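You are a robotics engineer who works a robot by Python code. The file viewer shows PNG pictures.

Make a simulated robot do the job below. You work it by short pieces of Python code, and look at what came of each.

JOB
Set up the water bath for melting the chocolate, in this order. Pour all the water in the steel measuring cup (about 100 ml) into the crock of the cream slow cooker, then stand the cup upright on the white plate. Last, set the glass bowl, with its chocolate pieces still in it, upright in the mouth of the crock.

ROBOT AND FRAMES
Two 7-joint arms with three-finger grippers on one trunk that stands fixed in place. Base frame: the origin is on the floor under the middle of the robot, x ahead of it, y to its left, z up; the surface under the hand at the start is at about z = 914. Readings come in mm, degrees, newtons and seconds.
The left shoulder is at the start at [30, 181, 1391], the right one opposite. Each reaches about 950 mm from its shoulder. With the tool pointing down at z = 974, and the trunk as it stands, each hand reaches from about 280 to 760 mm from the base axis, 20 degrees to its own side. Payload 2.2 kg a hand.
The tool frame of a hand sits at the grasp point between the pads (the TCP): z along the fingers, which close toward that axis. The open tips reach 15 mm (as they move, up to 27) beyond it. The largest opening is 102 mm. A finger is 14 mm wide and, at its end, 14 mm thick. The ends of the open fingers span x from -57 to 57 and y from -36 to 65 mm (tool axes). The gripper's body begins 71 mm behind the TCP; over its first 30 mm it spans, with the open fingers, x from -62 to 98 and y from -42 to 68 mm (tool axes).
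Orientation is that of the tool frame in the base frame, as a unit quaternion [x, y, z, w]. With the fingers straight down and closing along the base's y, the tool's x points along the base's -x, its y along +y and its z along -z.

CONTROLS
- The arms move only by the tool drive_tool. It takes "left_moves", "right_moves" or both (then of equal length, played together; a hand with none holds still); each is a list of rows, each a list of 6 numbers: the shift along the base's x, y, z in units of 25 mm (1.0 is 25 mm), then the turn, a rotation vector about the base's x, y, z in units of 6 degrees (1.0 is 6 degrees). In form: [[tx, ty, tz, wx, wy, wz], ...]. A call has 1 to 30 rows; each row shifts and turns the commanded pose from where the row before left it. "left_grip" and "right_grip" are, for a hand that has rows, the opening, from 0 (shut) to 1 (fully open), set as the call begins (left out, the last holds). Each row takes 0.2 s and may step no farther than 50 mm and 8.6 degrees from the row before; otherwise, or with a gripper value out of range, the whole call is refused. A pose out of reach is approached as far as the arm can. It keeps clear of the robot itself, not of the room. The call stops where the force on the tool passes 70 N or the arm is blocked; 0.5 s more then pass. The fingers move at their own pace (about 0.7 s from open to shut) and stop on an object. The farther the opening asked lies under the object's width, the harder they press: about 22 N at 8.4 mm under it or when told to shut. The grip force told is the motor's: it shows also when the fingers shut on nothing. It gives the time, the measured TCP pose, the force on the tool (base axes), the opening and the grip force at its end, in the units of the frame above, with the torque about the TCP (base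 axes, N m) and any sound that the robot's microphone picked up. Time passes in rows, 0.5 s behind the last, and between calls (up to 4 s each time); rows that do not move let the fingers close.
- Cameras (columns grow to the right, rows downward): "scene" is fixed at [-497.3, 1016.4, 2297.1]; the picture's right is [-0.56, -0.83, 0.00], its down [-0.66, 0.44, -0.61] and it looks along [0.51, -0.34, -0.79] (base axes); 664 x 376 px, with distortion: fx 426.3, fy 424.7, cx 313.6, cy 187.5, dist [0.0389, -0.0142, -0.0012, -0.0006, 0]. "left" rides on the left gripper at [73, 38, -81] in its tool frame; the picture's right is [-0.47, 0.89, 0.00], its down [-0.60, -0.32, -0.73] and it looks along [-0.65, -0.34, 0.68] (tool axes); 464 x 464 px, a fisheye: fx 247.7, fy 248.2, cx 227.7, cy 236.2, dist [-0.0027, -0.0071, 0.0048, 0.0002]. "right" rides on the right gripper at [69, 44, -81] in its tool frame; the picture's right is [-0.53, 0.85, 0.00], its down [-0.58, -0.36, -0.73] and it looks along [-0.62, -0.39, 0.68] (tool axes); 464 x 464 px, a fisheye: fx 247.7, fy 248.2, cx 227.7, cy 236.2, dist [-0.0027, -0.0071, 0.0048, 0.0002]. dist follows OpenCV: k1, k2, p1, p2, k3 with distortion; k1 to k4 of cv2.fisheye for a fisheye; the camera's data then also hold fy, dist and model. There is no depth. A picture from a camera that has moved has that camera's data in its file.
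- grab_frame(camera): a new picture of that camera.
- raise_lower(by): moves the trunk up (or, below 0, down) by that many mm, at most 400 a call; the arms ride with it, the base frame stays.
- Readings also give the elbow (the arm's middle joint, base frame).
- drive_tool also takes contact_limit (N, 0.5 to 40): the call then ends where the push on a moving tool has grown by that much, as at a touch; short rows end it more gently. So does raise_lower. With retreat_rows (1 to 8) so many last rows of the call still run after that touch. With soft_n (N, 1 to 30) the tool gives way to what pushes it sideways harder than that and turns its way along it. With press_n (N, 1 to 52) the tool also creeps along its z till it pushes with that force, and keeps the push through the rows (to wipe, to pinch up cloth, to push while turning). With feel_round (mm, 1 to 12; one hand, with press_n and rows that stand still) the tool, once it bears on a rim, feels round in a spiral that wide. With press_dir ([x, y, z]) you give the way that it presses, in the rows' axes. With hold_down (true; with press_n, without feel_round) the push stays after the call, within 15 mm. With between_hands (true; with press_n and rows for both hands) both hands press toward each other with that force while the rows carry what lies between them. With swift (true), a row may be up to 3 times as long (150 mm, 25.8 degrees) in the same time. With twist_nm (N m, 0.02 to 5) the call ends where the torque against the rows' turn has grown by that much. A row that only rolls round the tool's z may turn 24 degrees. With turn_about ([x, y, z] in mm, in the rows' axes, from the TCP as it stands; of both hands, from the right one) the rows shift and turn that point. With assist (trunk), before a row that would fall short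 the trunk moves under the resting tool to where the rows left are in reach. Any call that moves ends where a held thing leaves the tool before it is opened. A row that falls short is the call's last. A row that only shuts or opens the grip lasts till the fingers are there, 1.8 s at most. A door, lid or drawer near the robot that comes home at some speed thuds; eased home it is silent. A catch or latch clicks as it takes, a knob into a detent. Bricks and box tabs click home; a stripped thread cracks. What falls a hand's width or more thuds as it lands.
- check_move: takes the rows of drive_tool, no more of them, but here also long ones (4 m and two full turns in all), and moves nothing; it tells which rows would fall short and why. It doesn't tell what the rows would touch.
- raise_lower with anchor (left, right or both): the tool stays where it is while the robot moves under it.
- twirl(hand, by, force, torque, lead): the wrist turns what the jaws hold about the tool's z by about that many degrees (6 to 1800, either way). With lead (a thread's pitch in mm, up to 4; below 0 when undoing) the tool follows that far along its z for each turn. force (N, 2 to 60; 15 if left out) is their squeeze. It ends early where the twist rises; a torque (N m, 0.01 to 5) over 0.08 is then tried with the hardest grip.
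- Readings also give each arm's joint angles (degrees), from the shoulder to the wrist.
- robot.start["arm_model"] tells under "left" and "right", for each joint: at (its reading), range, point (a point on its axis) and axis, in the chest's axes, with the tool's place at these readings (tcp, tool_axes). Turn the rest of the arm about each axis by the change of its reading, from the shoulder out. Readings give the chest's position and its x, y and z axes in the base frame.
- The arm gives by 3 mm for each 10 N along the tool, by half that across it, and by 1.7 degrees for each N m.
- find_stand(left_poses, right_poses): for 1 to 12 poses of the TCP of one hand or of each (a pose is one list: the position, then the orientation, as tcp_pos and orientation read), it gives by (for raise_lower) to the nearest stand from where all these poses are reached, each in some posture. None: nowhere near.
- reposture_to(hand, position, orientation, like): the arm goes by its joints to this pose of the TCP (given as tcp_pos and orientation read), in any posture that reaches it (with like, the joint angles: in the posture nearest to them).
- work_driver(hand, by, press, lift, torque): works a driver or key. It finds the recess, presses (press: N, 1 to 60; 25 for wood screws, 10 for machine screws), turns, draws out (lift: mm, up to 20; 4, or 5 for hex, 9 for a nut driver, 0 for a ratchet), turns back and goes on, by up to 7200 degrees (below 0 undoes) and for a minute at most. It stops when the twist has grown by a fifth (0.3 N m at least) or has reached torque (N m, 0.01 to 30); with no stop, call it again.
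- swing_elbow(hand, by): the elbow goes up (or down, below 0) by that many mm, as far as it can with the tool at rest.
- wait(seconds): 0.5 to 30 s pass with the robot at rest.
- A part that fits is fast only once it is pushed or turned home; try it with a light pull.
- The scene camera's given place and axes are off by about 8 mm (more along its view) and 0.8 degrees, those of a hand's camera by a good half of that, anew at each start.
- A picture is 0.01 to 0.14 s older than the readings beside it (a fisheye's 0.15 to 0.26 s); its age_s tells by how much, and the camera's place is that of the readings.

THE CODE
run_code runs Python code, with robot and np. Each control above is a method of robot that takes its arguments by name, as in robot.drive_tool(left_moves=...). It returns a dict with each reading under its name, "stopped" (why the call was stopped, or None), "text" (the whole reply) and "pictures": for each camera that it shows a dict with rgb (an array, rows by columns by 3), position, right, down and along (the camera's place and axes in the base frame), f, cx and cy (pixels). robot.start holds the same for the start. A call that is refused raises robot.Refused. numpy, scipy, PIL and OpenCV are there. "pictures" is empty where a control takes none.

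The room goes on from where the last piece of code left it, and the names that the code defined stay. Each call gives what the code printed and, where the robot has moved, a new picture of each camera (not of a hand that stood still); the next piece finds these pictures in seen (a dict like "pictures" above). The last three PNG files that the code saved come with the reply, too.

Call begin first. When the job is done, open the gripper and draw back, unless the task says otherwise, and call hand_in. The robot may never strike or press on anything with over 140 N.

Request:
begin()

```text
The code runs in /workdir/runs/start0.
t: 0.0
left_tcp_pos: [40.6, 610.0, 1389.7]
left_orientation: [0.0, 1.0, -0.001, -0.001]
left_contact_force: [-0.3, 0.2, -0.5]
left_wrist_torque: [0.03, -0.02, -0.03]
left_gripper_width: 100.0
left_gripper_force: 0.1
left_joint angles: [88.6, -17.6, 15.4, 99.3, -0.5, 62.8, -88.5]
left_elbow: [28.3, 282.5, 1743.8]
right_tcp_pos: [491.1, 59.6, 1420.5]
right_orientation: [0.0, 1.0, 0.001, -0.001]
right_contact_force: [0.3, -0.3, 0.0]
right_wrist_torque: [0.02, 0.02, 0.0]
right_gripper_width: 99.7
right_gripper_force: 0.0
right_joint angles: [-34.2, 31.0, 3.2, 84.2, -17.1, 73.9, 40.8]
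right_elbow: [224.0, -157.6, 1712.0]
trunk travel left (down, up): [-475.0, 65.0]
chest position: [2.1, 2.0, 1389.1]
chest axes: [[1.0, -0.0002, -0.0018], [0.0002, 1.0, -0.0017], [0.0018, 0.0017, 1.0]]
at 0 s; pictures: scene, right, left
```

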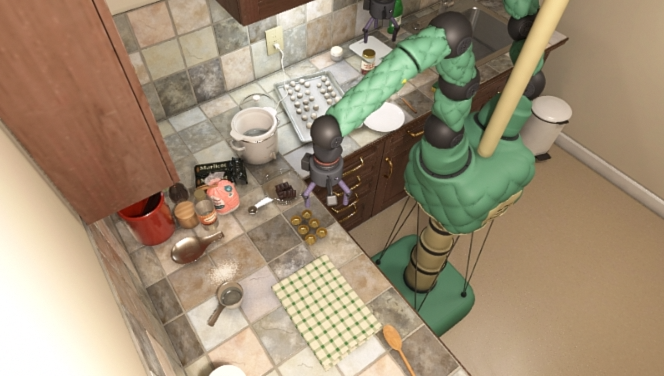

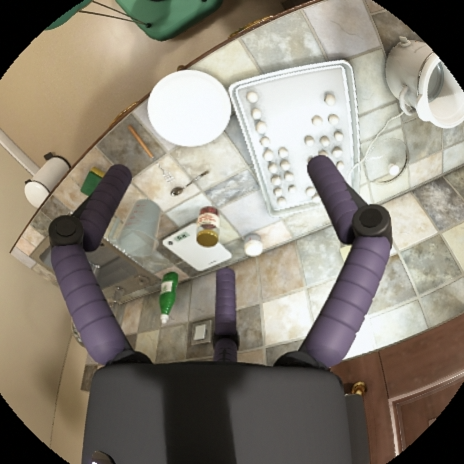

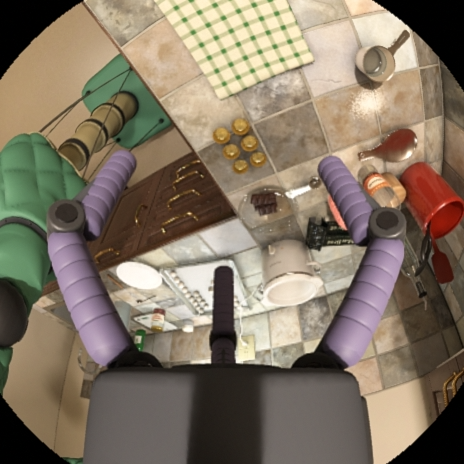

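```python
import numpy as np, cv2
from PIL import Image
from scipy.spatial.transform import Rotation as R
print(robot.start.keys())
print(robot.start['arm_model'])
for k,p in robot.start['pictures'].items():
    print(k,{a:b for a,b in p.items() if a!='rgb'})
def save(p,name,box=None,s=3):
    im=Image.fromarray(p['rgb'] if isinstance(p,dict) else p)
    if box: im=im.crop(box)
    im=im.resize((int(im.width*s),int(im.height*s)),Image.BICUBIC); im.save(name)
P0=robot.start['pictures']
save(P0['scene'],'a.png',(100,30,440,376),4)
save(P0['left'],'b.png',(180,0,464,340),4)
save(P0['right'],'c.png',(100,0,464,300),4)
```

```text
dict_keys(['stopped', 'text', 't', 'left_tcp_pos', 'left_orientation', 'left_contact_force', 'left_wrist_torque', 'left_gripper_width', 'left_gripper_force', 'left_joint angles', 'left_elbow', 'right_tcp_pos', 'right_orientation', 'right_contact_force', 'right_wrist_torque', 'right_gripper_width', 'right_gripper_force', 'right_joint angles', 'right_elbow', 'trunk travel left (down, up)', 'chest position', 'chest axes', 'pictures', 'arm_model'])
{'left': {'at': [88.63, -17.64, 15.43, 99.29, -0.48, 62.82, -88.5], 'range': [[-129.0, 129.0], [-84.0, 118.0], [-26.0, 95.0], [2.0, 147.0], [-164.0, 164.0], [-115.0, 115.0], [-172.0, 172.0]], 'point': [[27.8, 121.7, -155.7], [27.5, 178.8, 1.7], [25.8, 186.4, 188.7], [26.3, 279.7, 355.5], [29.0, 395.5, 339.1], [34.8, 604.7, 232.3], [35.0, 604.9, 162.3]], 'axis': [[-0.0017, 0.3413, 0.94], [-0.9997, 0.0225, -0.0099], [-0.9997, 0.0225, -0.0099], [-0.9997, 0.0225, -0.0099], [-0.0245, -0.8904, 0.4545], [-0.9997, 0.0263, -0.0025], [-0.0026, -0.0025, 1.0]], 'slides': [False, False, False, False, False, False, False], 'tcp': [35.4, 605.3, 3.7], 'tool_axes': [[-1.0, 0.0, -0.0026], [0.0, 1.0, 0.0025], [0.0026, 0.0025,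 -1.0]]}, 'right': {'at': [-34.24, 31.02, 3.16, 84.21, -17.14, 73.86, 40.81], 'range': [[-129.0, 129.0], [-84.0, 118.0], [-26.0, 95.0], [2.0, 147.0], [-164.0, 164.0], [-115.0, 115.0], [-172.0, 172.0]], 'point': [[27.8, -125.9, -156.2], [27.5, -183.6, 1.1], [107.0, -188.0, 170.5], [219.6, -161.8, 322.6], [315.0, -94.3, 327.1], [486.0, 53.5, 262.6], [486.2, 53.6, 192.6]], 'axis': [[0.0017, 0.3445, -0.9388], [-0.5632, 0.7761, 0.2838], [-0.5632, 0.7761, 0.2838], [-0.5632, 0.7761, 0.2838], [0.7277, 0.6285, -0.2745], [-0.6535, 0.7569, 0.0005], [0.0024, 0.0027, -1.0]], 'slides': [False, False, False, False, False, False, False], 'tcp': [486.6, 54.1, 34.1], 'tool_axes': [[-1.0, 0.0001, -0.0024], [0.0001, 1.0, 0.0027], [0.0024, 0.0027, -1.0]]}}
scene {'position': array([-497.3, 1016.4, 2297.1]), 'right': array([-0.5556, -0.8315,  0.    ]), 'down': array([-0.6601,  0.4411, -0.608 ]), 'along': array([ 0.5056, -0.3378, -0.7939]), 'f': 426.3, 'cx': 313.6, 'cy': 187.5, 'fy': 424.7, 'dist': array([ 0.0389, -0.0142, -0.0012, -0.0006,  0.    ]), 'model': 'radial', 'age_s': 0.111}
right {'position': array([ 424.2,  102. , 1502.5]), 'right': array([5.332e-01, 8.460e-01, 2.000e-04]), 'down': array([ 0.5773, -0.3641,  0.7308]), 'along': array([ 0.6183, -0.3895, -0.6826]), 'f': 247.7, 'cx': 227.7, 'cy': 236.2, 'fy': 248.2, 'dist': array([-0.0027, -0.0071,  0.0048,  0.0002]), 'model': 'fisheye', 'age_s': 0.218}
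left {'position': array([ -34.5,  647.7, 1472.1]), 'right': array([ 4.657e-01,  8.849e-01, -1.000e-04]), 'down': array([ 0.6045, -0.3182,  0.7303]), 'along': array([ 0.6463, -0.3402, -0.6831]), 'f': 247.7, 'cx': 227.7, 'cy': 236.2, 'fy': 248.2, 'dist': array([-0.0027, -0.0071,  0.0048,  0.0002]), 'model': 'fisheye', 'age_s': 0.163}
at 0 s; pictures: a.png, b.png, c.png
```

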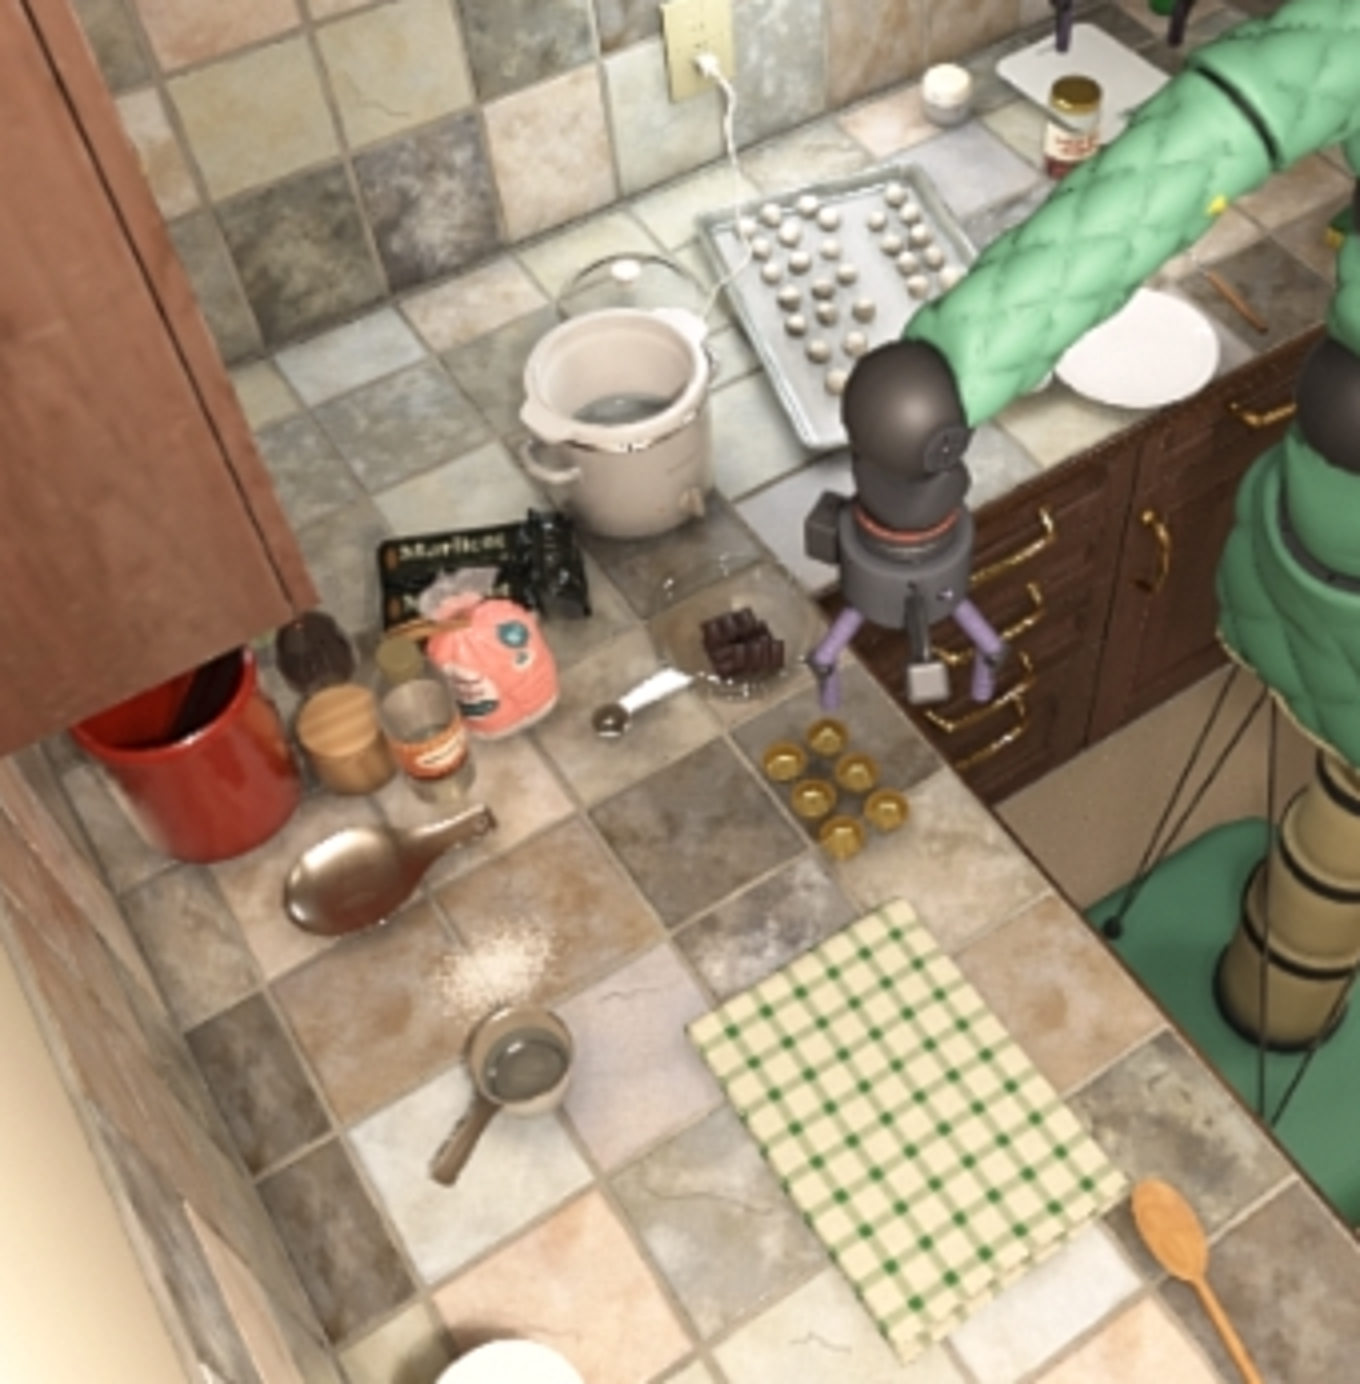

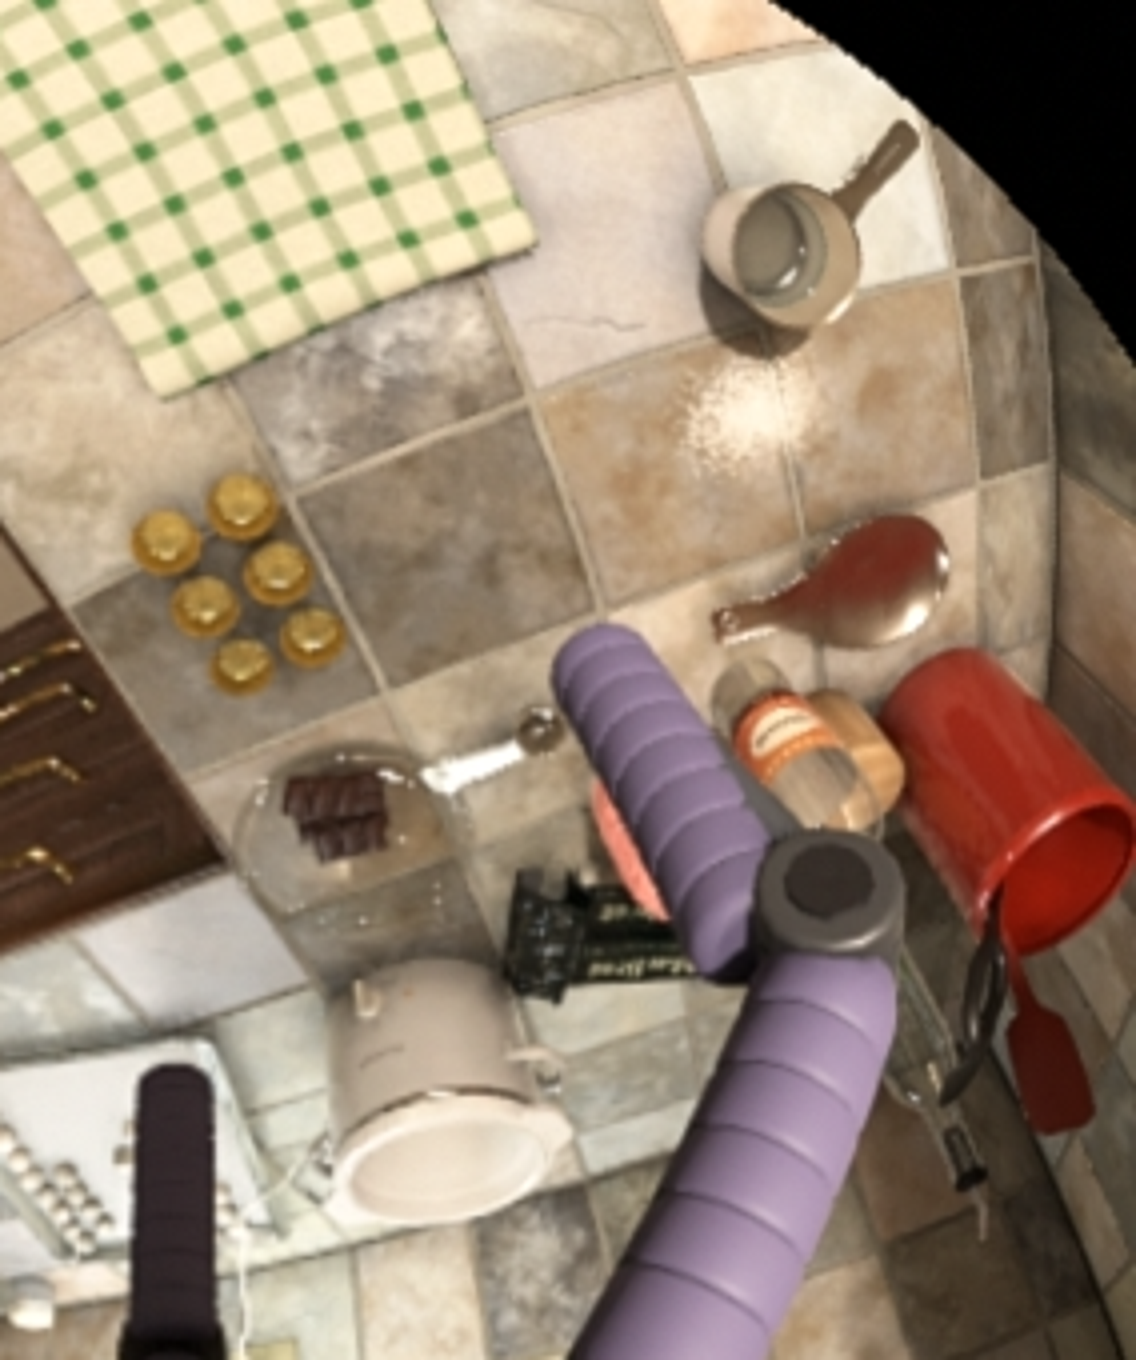

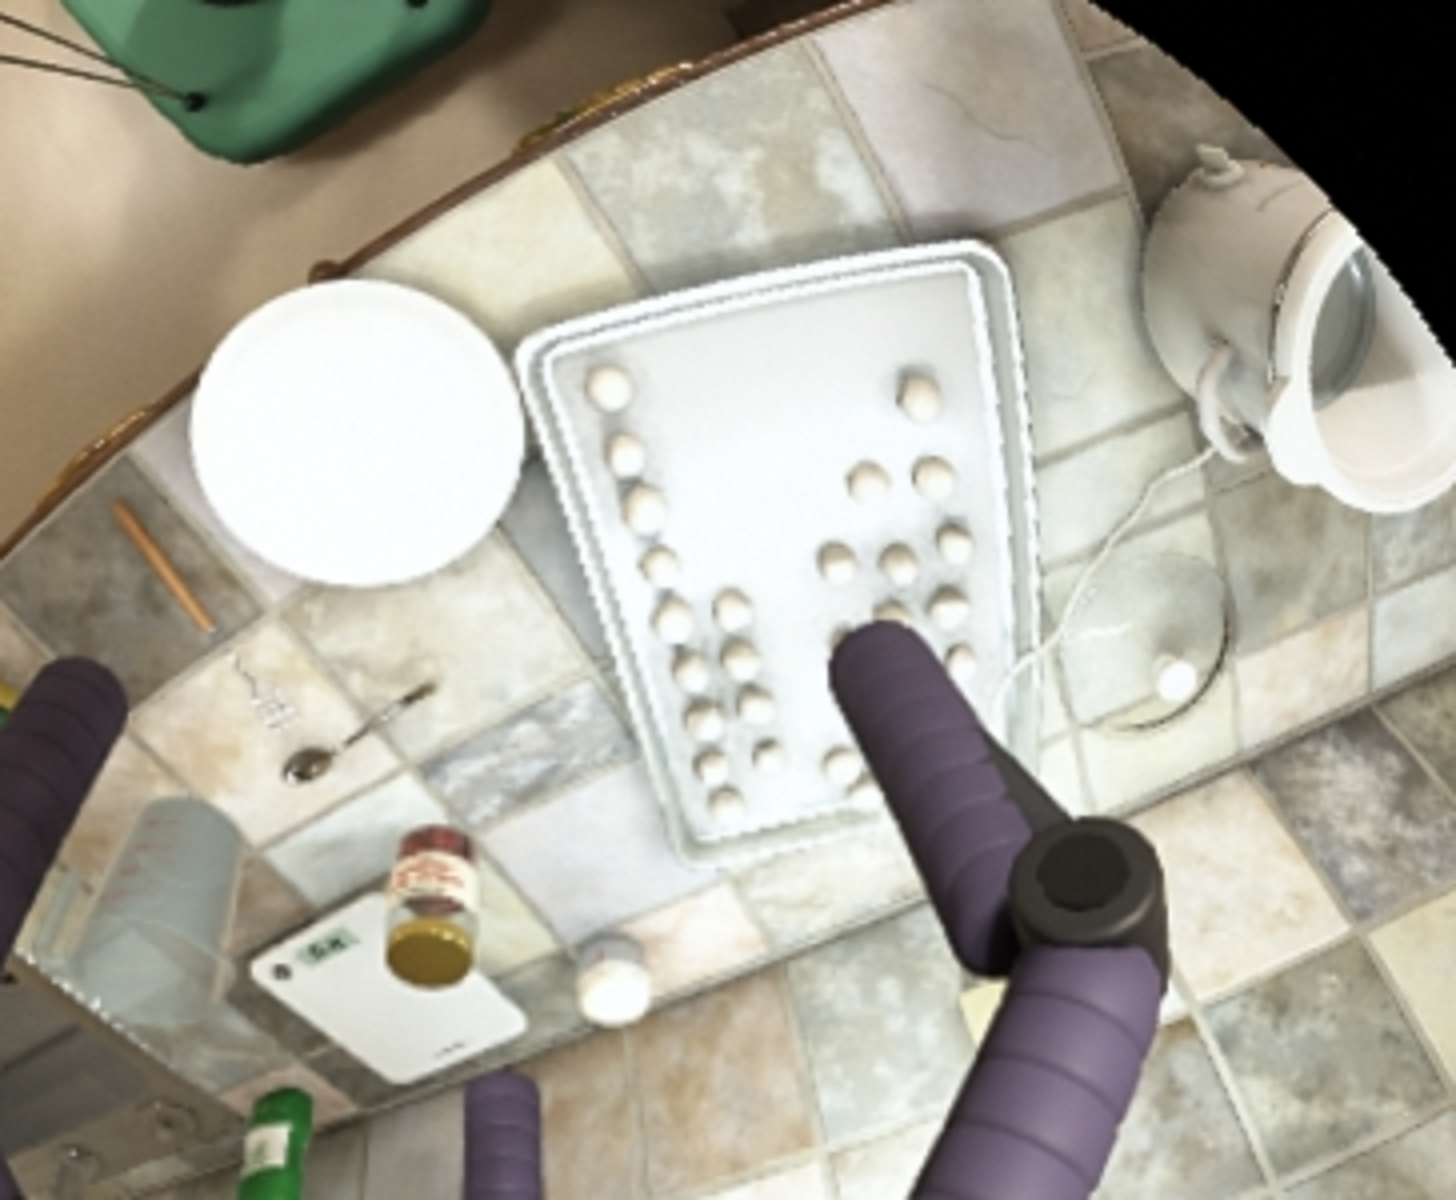

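```python
def ray(p,u,v):
    K=np.array([[p['f'],0,p['cx']],[0,p['fy'],p['cy']],[0,0,1.]])
    pt=np.array([[[u,v]]],float)
    if p['model']=='fisheye':
        xd=(u-p['cx'])/p['f']; yd=(v-p['cy'])/p['fy']; td=np.hypot(xd,yd); k=p['dist']; t=td
        for _ in range(20):
            t=td/(1+k[0]*t**2+k[1]*t**4+k[2]*t**6+k[3]*t**8)
        d=np.array([np.sin(t)*xd/max(td,1e-9),np.sin(t)*yd/max(td,1e-9),np.cos(t)])
    else:
        n=cv2.undistortPoints(pt,K,np.array(p['dist']))[0,0]; d=np.array([n[0],n[1],1.])
    d=d[0]*np.array(p['right'])+d[1]*np.array(p['down'])+d[2]*np.array(p['along'])
    return np.array(p['position'],float),d/np.linalg.norm(d)
def proj(p,X):
    X=np.atleast_2d(X)-p['position']
    c=np.stack([X@p['right'],X@p['down'],X@p['along']],1); k=p['dist']
    if p['model']=='fisheye':
        r=np.hypot(c[:,0],c[:,1]); t=np.arctan2(r,c[:,2]); td=t*(1+k[0]*t**2+k[1]*t**4+k[2]*t**6+k[3]*t**8)
        return np.stack([p['cx']+p['f']*td*c[:,0]/r,p['cy']+p['fy']*td*c[:,1]/r],1)
    K=np.array([[p['f'],0,p['cx']],[0,p['fy'],p['cy']],[0,0,1.]])
    return cv2.projectPoints(c,np.zeros(3),np.zeros(3),K,np.array(k))[0][:,0]
def onz(p,u,v,z=914):
    o,d=ray(p,u,v); return o+d*(z-o[2])/d[2]
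def tri(obs):
    A=np.zeros((3,3));b=np.zeros(3);rs=[]
    for p,u,v in obs:
        o,d=ray(p,u,v);M=np.eye(3)-np.outer(d,d);A+=M;b+=M@o;rs.append((o,M))
    X=np.linalg.solve(A,b); return X,[round(float(np.linalg.norm(M@(X-o))),1) for o,M in rs]
np.set_printoptions(precision=1,suppress=True)
S=P0['scene'];L=P0['left'];Rr=P0['right']
def s_(x,y): return (S,100+x/4-.375,30+y/4-.375)
def l_(x,y): return (L,180+x/4-.375,y/4-.375)
def r_(x,y): return (Rr,100+x/4-.375,y/4-.375)
print('cup rim',tri([s_(521,1054),l_(790,255)]))
print('handle end',tri([s_(441,1178),l_(908,128)]))
print('choc',tri([s_(742,645),l_(335,812)]))
print('crock',tri([s_(617,372),l_(448,1160)]))
print('plate',tri([s_(1137,346),r_(358,432)]))
print('towel corner',tri([s_(688,1028),l_(537,245)]))
print('towel corner',tri([s_(905,898),l_(163,398)]))
print('lid knob',tri([s_(625,270),r_(1175,680)]))
print('jar',tri([s_(1075,92),r_(430,955)]))
for n,a in dict(cab1=(S,172,186),cab2=(S,87,222),cab3=(S,243,24),edge=(S,305,180),edge2=(S,470,376),edge3=(S,440,108),wall=(S,160,121),wall2=(S,160,376)).items():
    print(n,[onz(*a,z) for z in (914,1370)])
def topview(p,z,x0,x1,y0,y1,s=1.0,name='top.png',grid=100):
    xs=np.arange(x1,x0,-1/s); ys=np.arange(y1,y0,-1/s)
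    XX,YY=np.meshgrid(xs,ys,indexing='ij')
    uv=proj(p,np.stack([XX.ravel(),YY.ravel(),np.full(XX.size,z)],1)).reshape(*XX.shape,2).astype(np.float32)
    im=cv2.remap(p['rgb'],uv[...,0],uv[...,1],cv2.INTER_CUBIC).copy()
    if grid:
        for x in range(int(np.ceil(x0/grid))*grid,int(x1),grid):
            r=int((x1-x)*s); cv2.line(im,(0,r),(12,r),(0,0,255),1); cv2.putText(im,str(x),(14,r+4),0,0.4,(0,0,255),1)
            for y in range(int(np.ceil(y0/grid))*grid,int(y1),grid):
                cv2.drawMarker(im,(int((y1-y)*s),r),(0,0,255),0,6,1)
        for y in range(int(np.ceil(y0/grid))*grid,int(y1),grid):
            c=int((y1-y)*s); cv2.putText(im,str(y),(c-12,12),0,0.4,(0,0,255),1)
    if name: Image.fromarray(im).save(name)
    return im
topview(S,914,-500,1050,-400,1200,0.8,'a.png');
```

```text
cup rim (array([133.4, 921.9, 959.3]), [6.9, 6.9])
handle end (array([  74.3, 1020.7,  963. ]), [6.6, 6.6])
choc (array([482.9, 509. , 835.1]), [3.7, 3.7])
crock (array([ 734.9,  498. , 1032.3]), [2.3, 2.3])
plate (array([524.7, -58.7, 946. ]), [4.9, 4.9])
towel corner (array([ 94.8, 789.6, 923.8]), [4.5, 4.5])
towel corner (array([ 86.8, 570. , 947.2]), [3.1, 3.1])
lid knob (array([966.5, 364.8, 935.7]), [7.8, 7.8])
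jar (array([ 842.1, -216.2, 1030.1]), [13.5, 13.5])
cab1 [array([710.6, 903.9, 914. ]), array([ 312.3,  941. , 1370. ])]
cab2 [array([ 724.2, 1238.1,  914. ]), array([ 321.5, 1165. , 1370. ])]
cab3 [array([1593.3,  106.1,  914. ]), array([ 904. ,  406.2, 1370. ])]
edge [array([436. , 435.7, 914. ]), array([ 128.3,  627.2, 1370. ])]
edge2 [array([-480.1,  435.2,  914. ]), array([-485.8,  626.8, 1370. ])]
edge3 [array([ 446.5, -335.6,  914. ]), array([ 135.3,  110.1, 1370. ])]
wall [array([1098.6,  801.4,  914. ]), array([ 572.5,  872.3, 1370. ])]
wall2 [array([  41.5, 1215.2,  914. ]), array([-136.1, 1149.6, 1370. ])]
at 0 s; pictures: a.png
```

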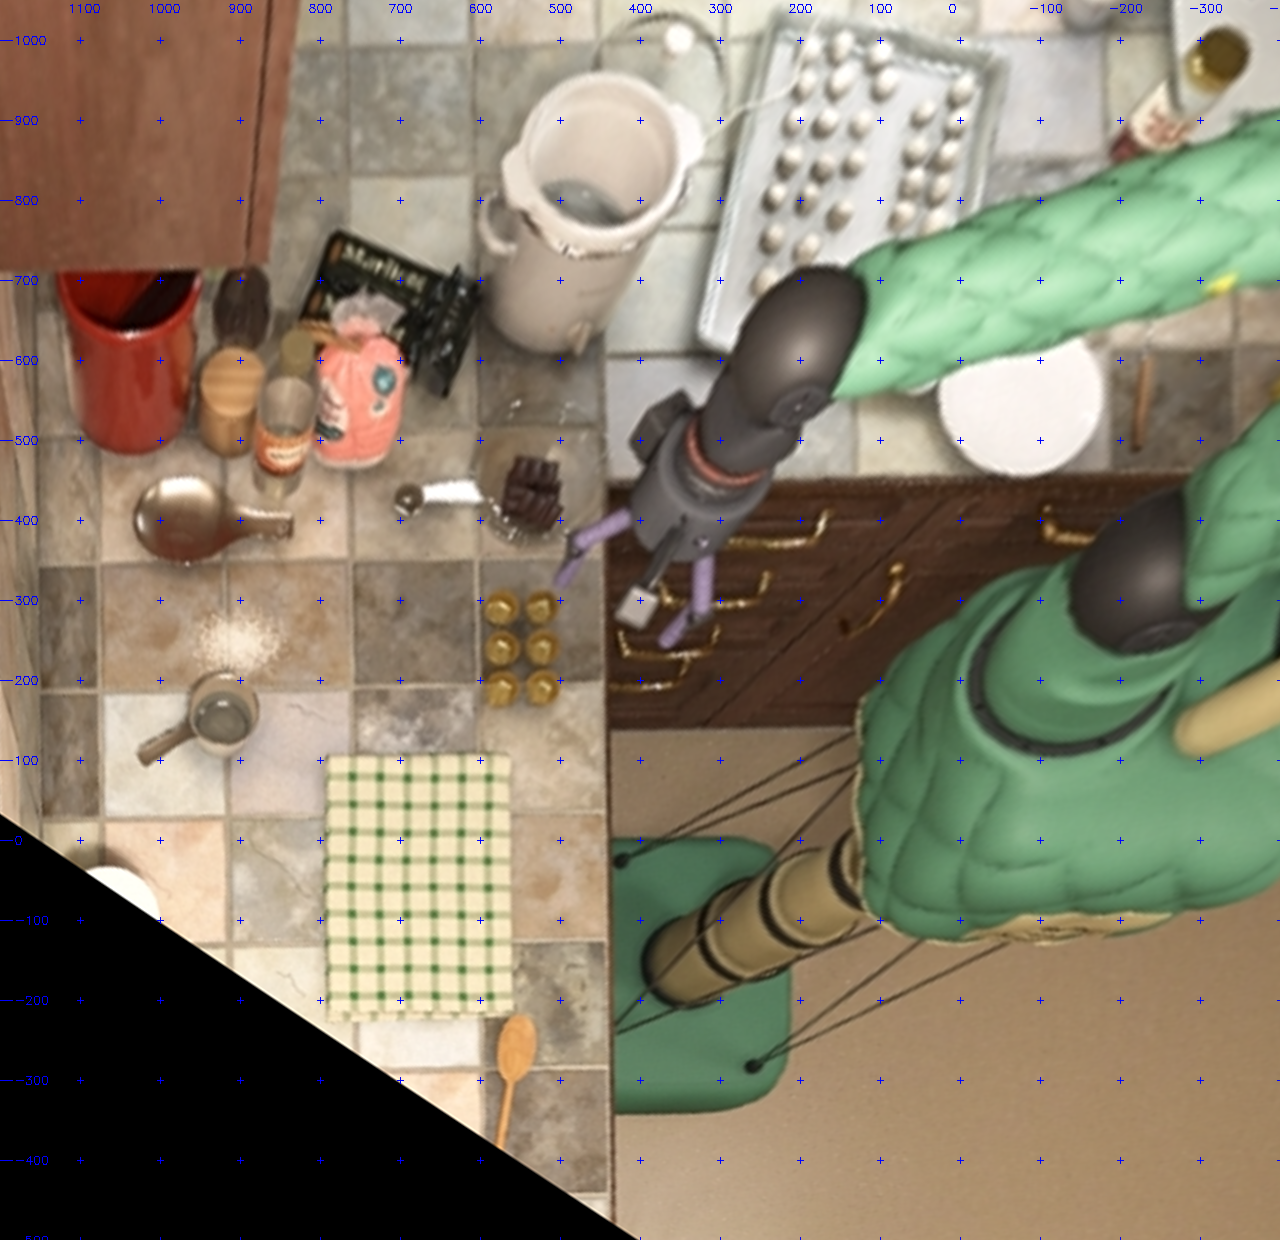

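```python
st=dict(robot.start)
def upd(r):
    for k,v in r.items():
        if k not in('pictures',): st[k]=v
    return r
def pose(h='left'): return np.array(st[h+'_tcp_pos'],float),R.from_quat(st[h+'_orientation'])
R0=R.from_quat([0,1,0,0])
def down(yaw): return R.from_euler('z',yaw,degrees=True)*R0
def rows_from(poses,start):
    rows=[];p,q=start
    for P,Q in poses:
        rows.append(list((np.array(P)-p)/25)+list(np.degrees((Q*q.inv()).as_rotvec())/6)); p,q=np.array(P,float),Q
    return [[float(x) for x in r] for r in rows]
def line(a,b,step=30,astep=6,smooth=True,n=None):
    p,q=a;P,Q=b;P=np.array(P,float);rv=(Q*q.inv()).as_rotvec()
    m=max(np.linalg.norm(P-p)/step,np.degrees(np.linalg.norm(rv))/astep)
    if n is None: n=max(1,int(np.ceil(m*(1.58 if smooth else 1))))
    out=[]
    for i in range(1,n+1):
        s=i/n
        if smooth: s=(1-np.cos(np.pi*s))/2
        out.append((p+s*(P-p),R.from_rotvec(rv*s)*q))
    return out
def brief(h='left'):
    p,q=pose(h)
    print('t',st['t'],'stop',st['stopped'],'p',p,'z',np.round(q.apply([0,0,1])*100,1),'F',st[h+'_contact_force'],'T',st[h+'_wrist_torque'],'w',st[h+'_gripper_width'],'gf',st[h+'_gripper_force'],'J',st[h+'_joint angles'],'elb',st[h+'_elbow'])
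def play(poses,h='left',grip=None,start=None,quiet=False,**kw):
    rows=rows_from(poses,start or pose(h))
    for i in range(0,len(rows),30):
        a={h+'_moves':rows[i:i+30]}
        if grip is not None: a[h+'_grip']=grip
        r=upd(robot.drive_tool(**a,**kw))
        if r['stopped']: break
    if not quiet: brief(h)
    for ln in r['text'].split('\n'):
        if any(w in ln.lower() for w in('sound','heard','microph','short')): print('  >>',ln)
    return r
def go(P,Q=None,h='left',step=40,astep=8,smooth=True,**kw):
    a=pose(h); return play(line(a,(P,Q if Q is not None else a[1]),step,astep,smooth),h,**kw)
def chk(poses,h='left'):
    return robot.check_move(**{h+'_moves':rows_from(poses,pose(h))})['text']
AM=robot.start['arm_model']['left']
def fk(J,h='left',chest=None):
    A=robot.start['arm_model'][h]
    pts=np.array(A['point']+[A['tcp']],float); ax=np.array(A['axis'],float); T=np.array(A['tool_axes'],float).T
    for i in range(7):
        r=R.from_rotvec(ax[i]/np.linalg.norm(ax[i])*np.radians(J[i]-A['at'][i])).as_matrix()
        pts[i+1:]=(pts[i+1:]-pts[i])@r.T+pts[i]; ax[i+1:]=ax[i+1:]@r.T; T=r@T
    C=np.array(st['chest axes']).T; c=np.array(st['chest position'] if chest is None else chest)
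    return pts@C.T+c,C@T
print(fk(st['left_joint angles']))
print(chk([([133,921,1100],down(0)),([133,921,945],down(0))]))
print(chk([([420,540,1200],down(0)),([660,460,1090],down(0)),([715,503,1090],down(0))]))
print(chk([([545,-75,1200],down(-60)),([545,-75,950],down(-60))]))
im=np.array(S['rgb']);save(S,'a.png',(0,0,332,376),3);save(L,'b.png',(232,232,464,464),4)
```

```text
(array([[  29.6,  123.4, 1233.1],
       [  29.6,  180.8, 1390.4],
       [  28.3,  188.8, 1577.4],
       [  29.1,  282.5, 1744.1],
       [  31.8,  398.2, 1727.4],
       [  37.6,  607.2, 1620.2],
       [  37.7,  607.3, 1550.2],
       [  37.8,  607.4, 1391.6]]), array([[-1.,  0.,  0.],
       [ 0.,  1.,  0.],
       [-0.,  0., -1.]]))
left hand would fall short: row 1, 2 (row 1: the arm is stretched; short by 26.0 mm and 0.0 degrees; no clear posture reaches the last pose from here; with assist the robot looks for a place from which the rows are in reach)
left hand would fall short: row 3 (row 3: the arm is stretched; short by 33.0 mm and 0.0 degrees; no clear posture reaches the last pose from here; it does with the tool turned by [21.0, -21.0, 0.0] degrees about the base axes; with assist the robot looks for a place from which the rows are in reach)
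left hand would fall short: row 1, 2 (row 1: the arm would meet the other arm; short by 284.0 mm and 20.0 degrees; another posture of the arm reaches the last pose; with assist the robot looks for a place from which the rows are in reach)
at 0 s; pictures: scene, a.png, b.png
```

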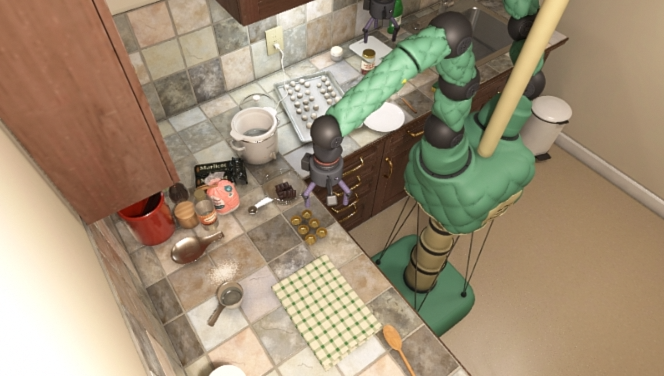

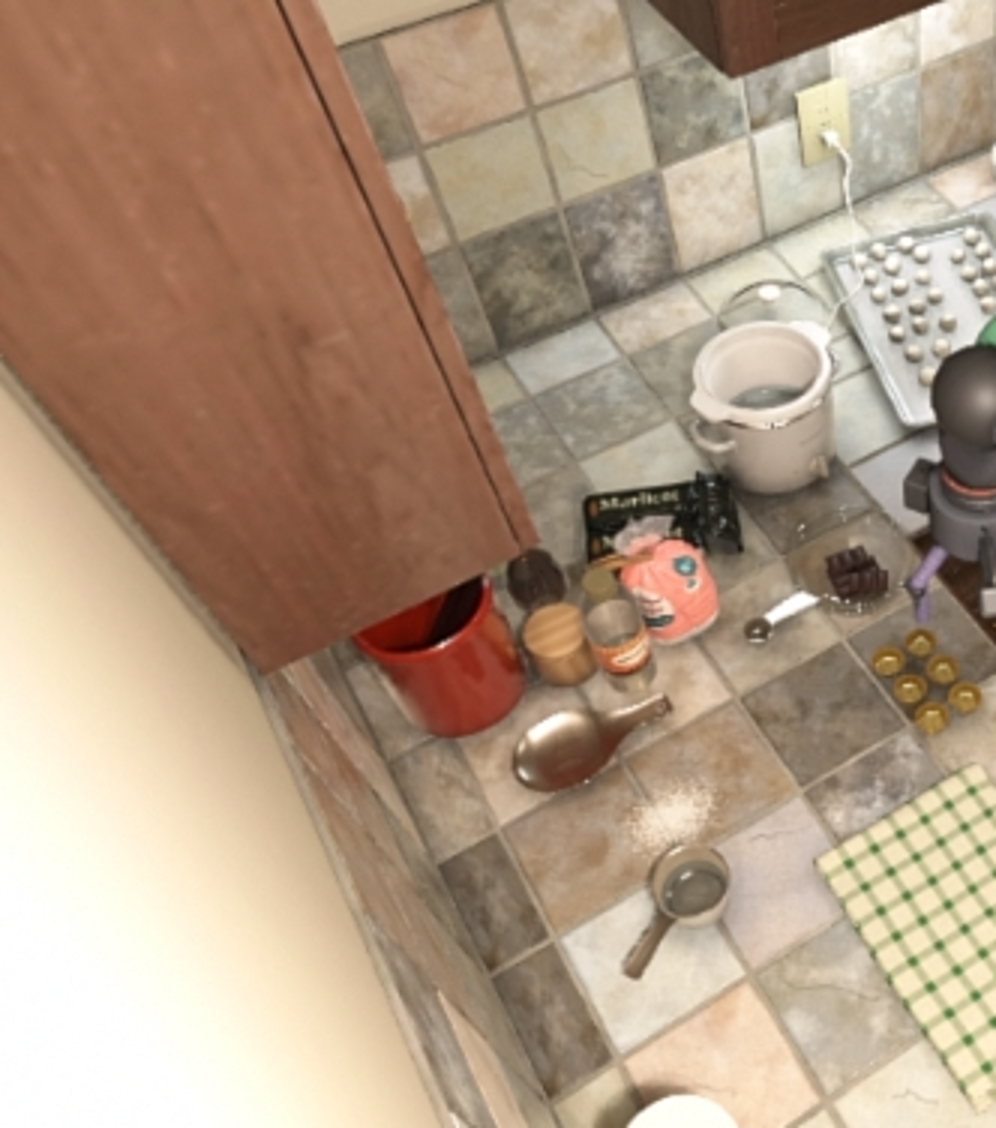

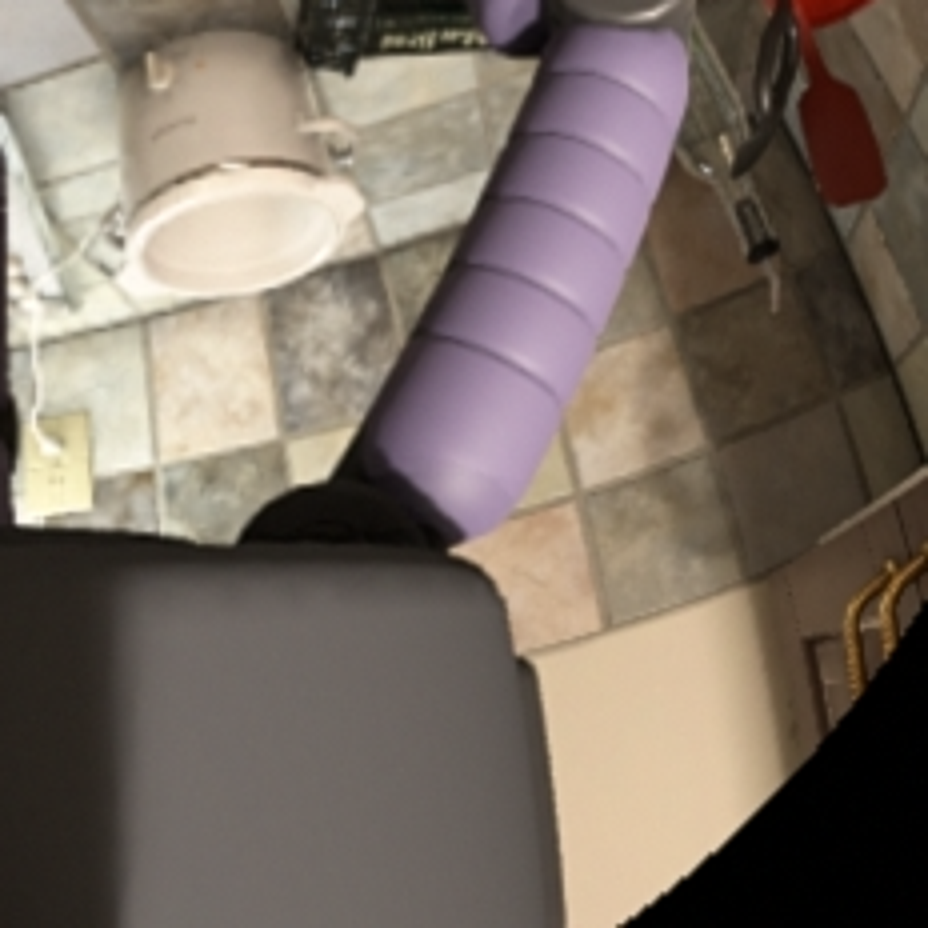

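```python
shots=[]
def snap(cam='left'):
    r=robot.grab_frame(camera=cam); upd(r); p=r['pictures'][cam]
    if cam!='scene': p['tcp']=pose(cam)
    p['cam']=cam; shots.append(p); return p
for c in('left','right'):
    p=P0[c]; p['cam']=c; p['tcp']=(np.array(robot.start[c+'_tcp_pos']),R.from_quat(robot.start[c+'_orientation'])); shots.append(p)
r=upd(robot.raise_lower(by=-200)); print(r['text'])
robot.wait(seconds=0.5)
L1=snap('left');R1=snap('right')
print(robot.find_stand(left_poses=[[133,921,945,0,1,0,0]]))
```

```text
t: 3.3
left_tcp_pos: [41.2, 609.9, 1189.7]
left_orientation: [0.0, 1.0, -0.001, -0.001]
left_contact_force: [0.0, 0.2, -0.8]
left_wrist_torque: [0.02, 0.02, 0.02]
left_gripper_width: 100.0
left_gripper_force: 0.2
left_joint angles: [88.6, -17.6, 15.4, 99.2, -0.6, 62.9, -88.4]
left_elbow: [28.9, 281.9, 1544.1]
right_tcp_pos: [491.4, 59.7, 1221.5]
right_orientation: [0.0, 1.0, 0.0, -0.001]
right_contact_force: [-0.8, 0.1, 0.5]
right_wrist_torque: [0.0, -0.01, -0.02]
right_gripper_width: 99.7
right_gripper_force: 0.1
right_joint angles: [-34.3, 31.6, 2.0, 84.7, -17.1, 74.0, 40.8]
right_elbow: [222.8, -158.0, 1511.1]
trunk travel left (down, up): [-275.0, 265.0]
chest position: [1.8, 1.7, 1190.7]
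chest axes: [[1.0, 0.0, -0.0017], [0.0, 1.0, -0.0016], [0.0017, 0.0016, 1.0]]
{'stopped': None, 'text': 'by: None', 'by': None, 'pictures': {}}
at 4 s; pictures: scene, right, left
```

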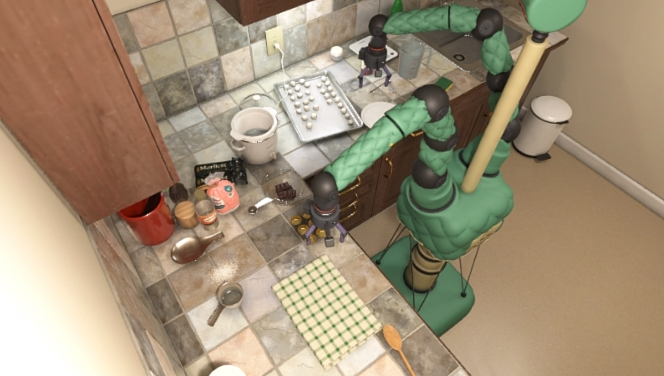

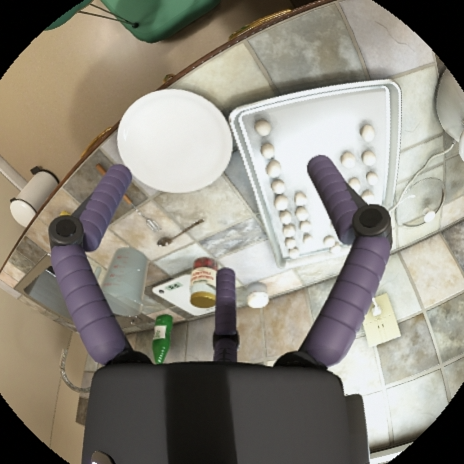

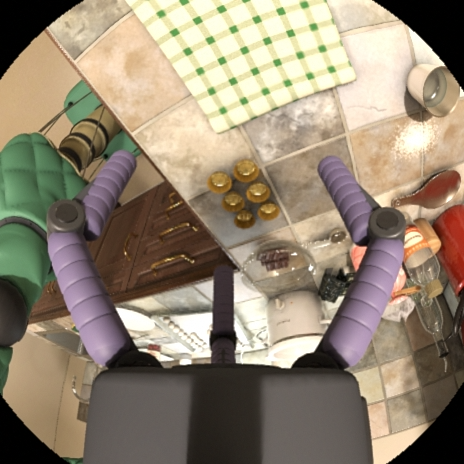

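```python
go([60,740,1150],down(105)); robot.wait(seconds=0.5); C1=snap()
go([150,830,1090],down(135)); robot.wait(seconds=0.5); C2=snap()
go([20,860,1050],down(80)); robot.wait(seconds=0.5); C3=snap()
for n,p in zip('abc',(C1,C2,C3)): save(p,n+'.png',(60,0,400,300),3)
```

```text
t 9.2 stop None p [  57.5  739.2 1153. ] z [   0.2    0.3 -100. ] F [0.1, 0.0, 0.6] T [0.01, 0.01, -0.01] w 100.0 gf 0.1 J [86.8, 5.0, 12.3, 76.3, -0.9, 66.2, 18.3] elb [35.6, 404.1, 1486.0]
t 11.5 stop None p [ 149.9  830.5 1089.4] z [  -0.6   -0.4 -100. ] F [-0.5, 0.1, 0.3] T [-0.04, 0.0, -0.02] w 100.0 gf 0.1 J [78.1, 29.0, 6.6, 52.5, -4.6, 72.6, 57.5] elb [78.4, 493.2, 1392.7]
t 14.8 stop None p [  19.   859.3 1049.6] z [   0.2   -0.6 -100. ] F [0.4, -0.2, -0.9] T [-0.04, 0.0, 0.02] w 100.0 gf 0.1 J [91.3, 35.5, 5.6, 47.3, 0.7, 71.7, -11.4] elb [25.3, 518.4, 1353.6]
at 15 s; pictures: scene, left, a.png, b.png, c.png
```

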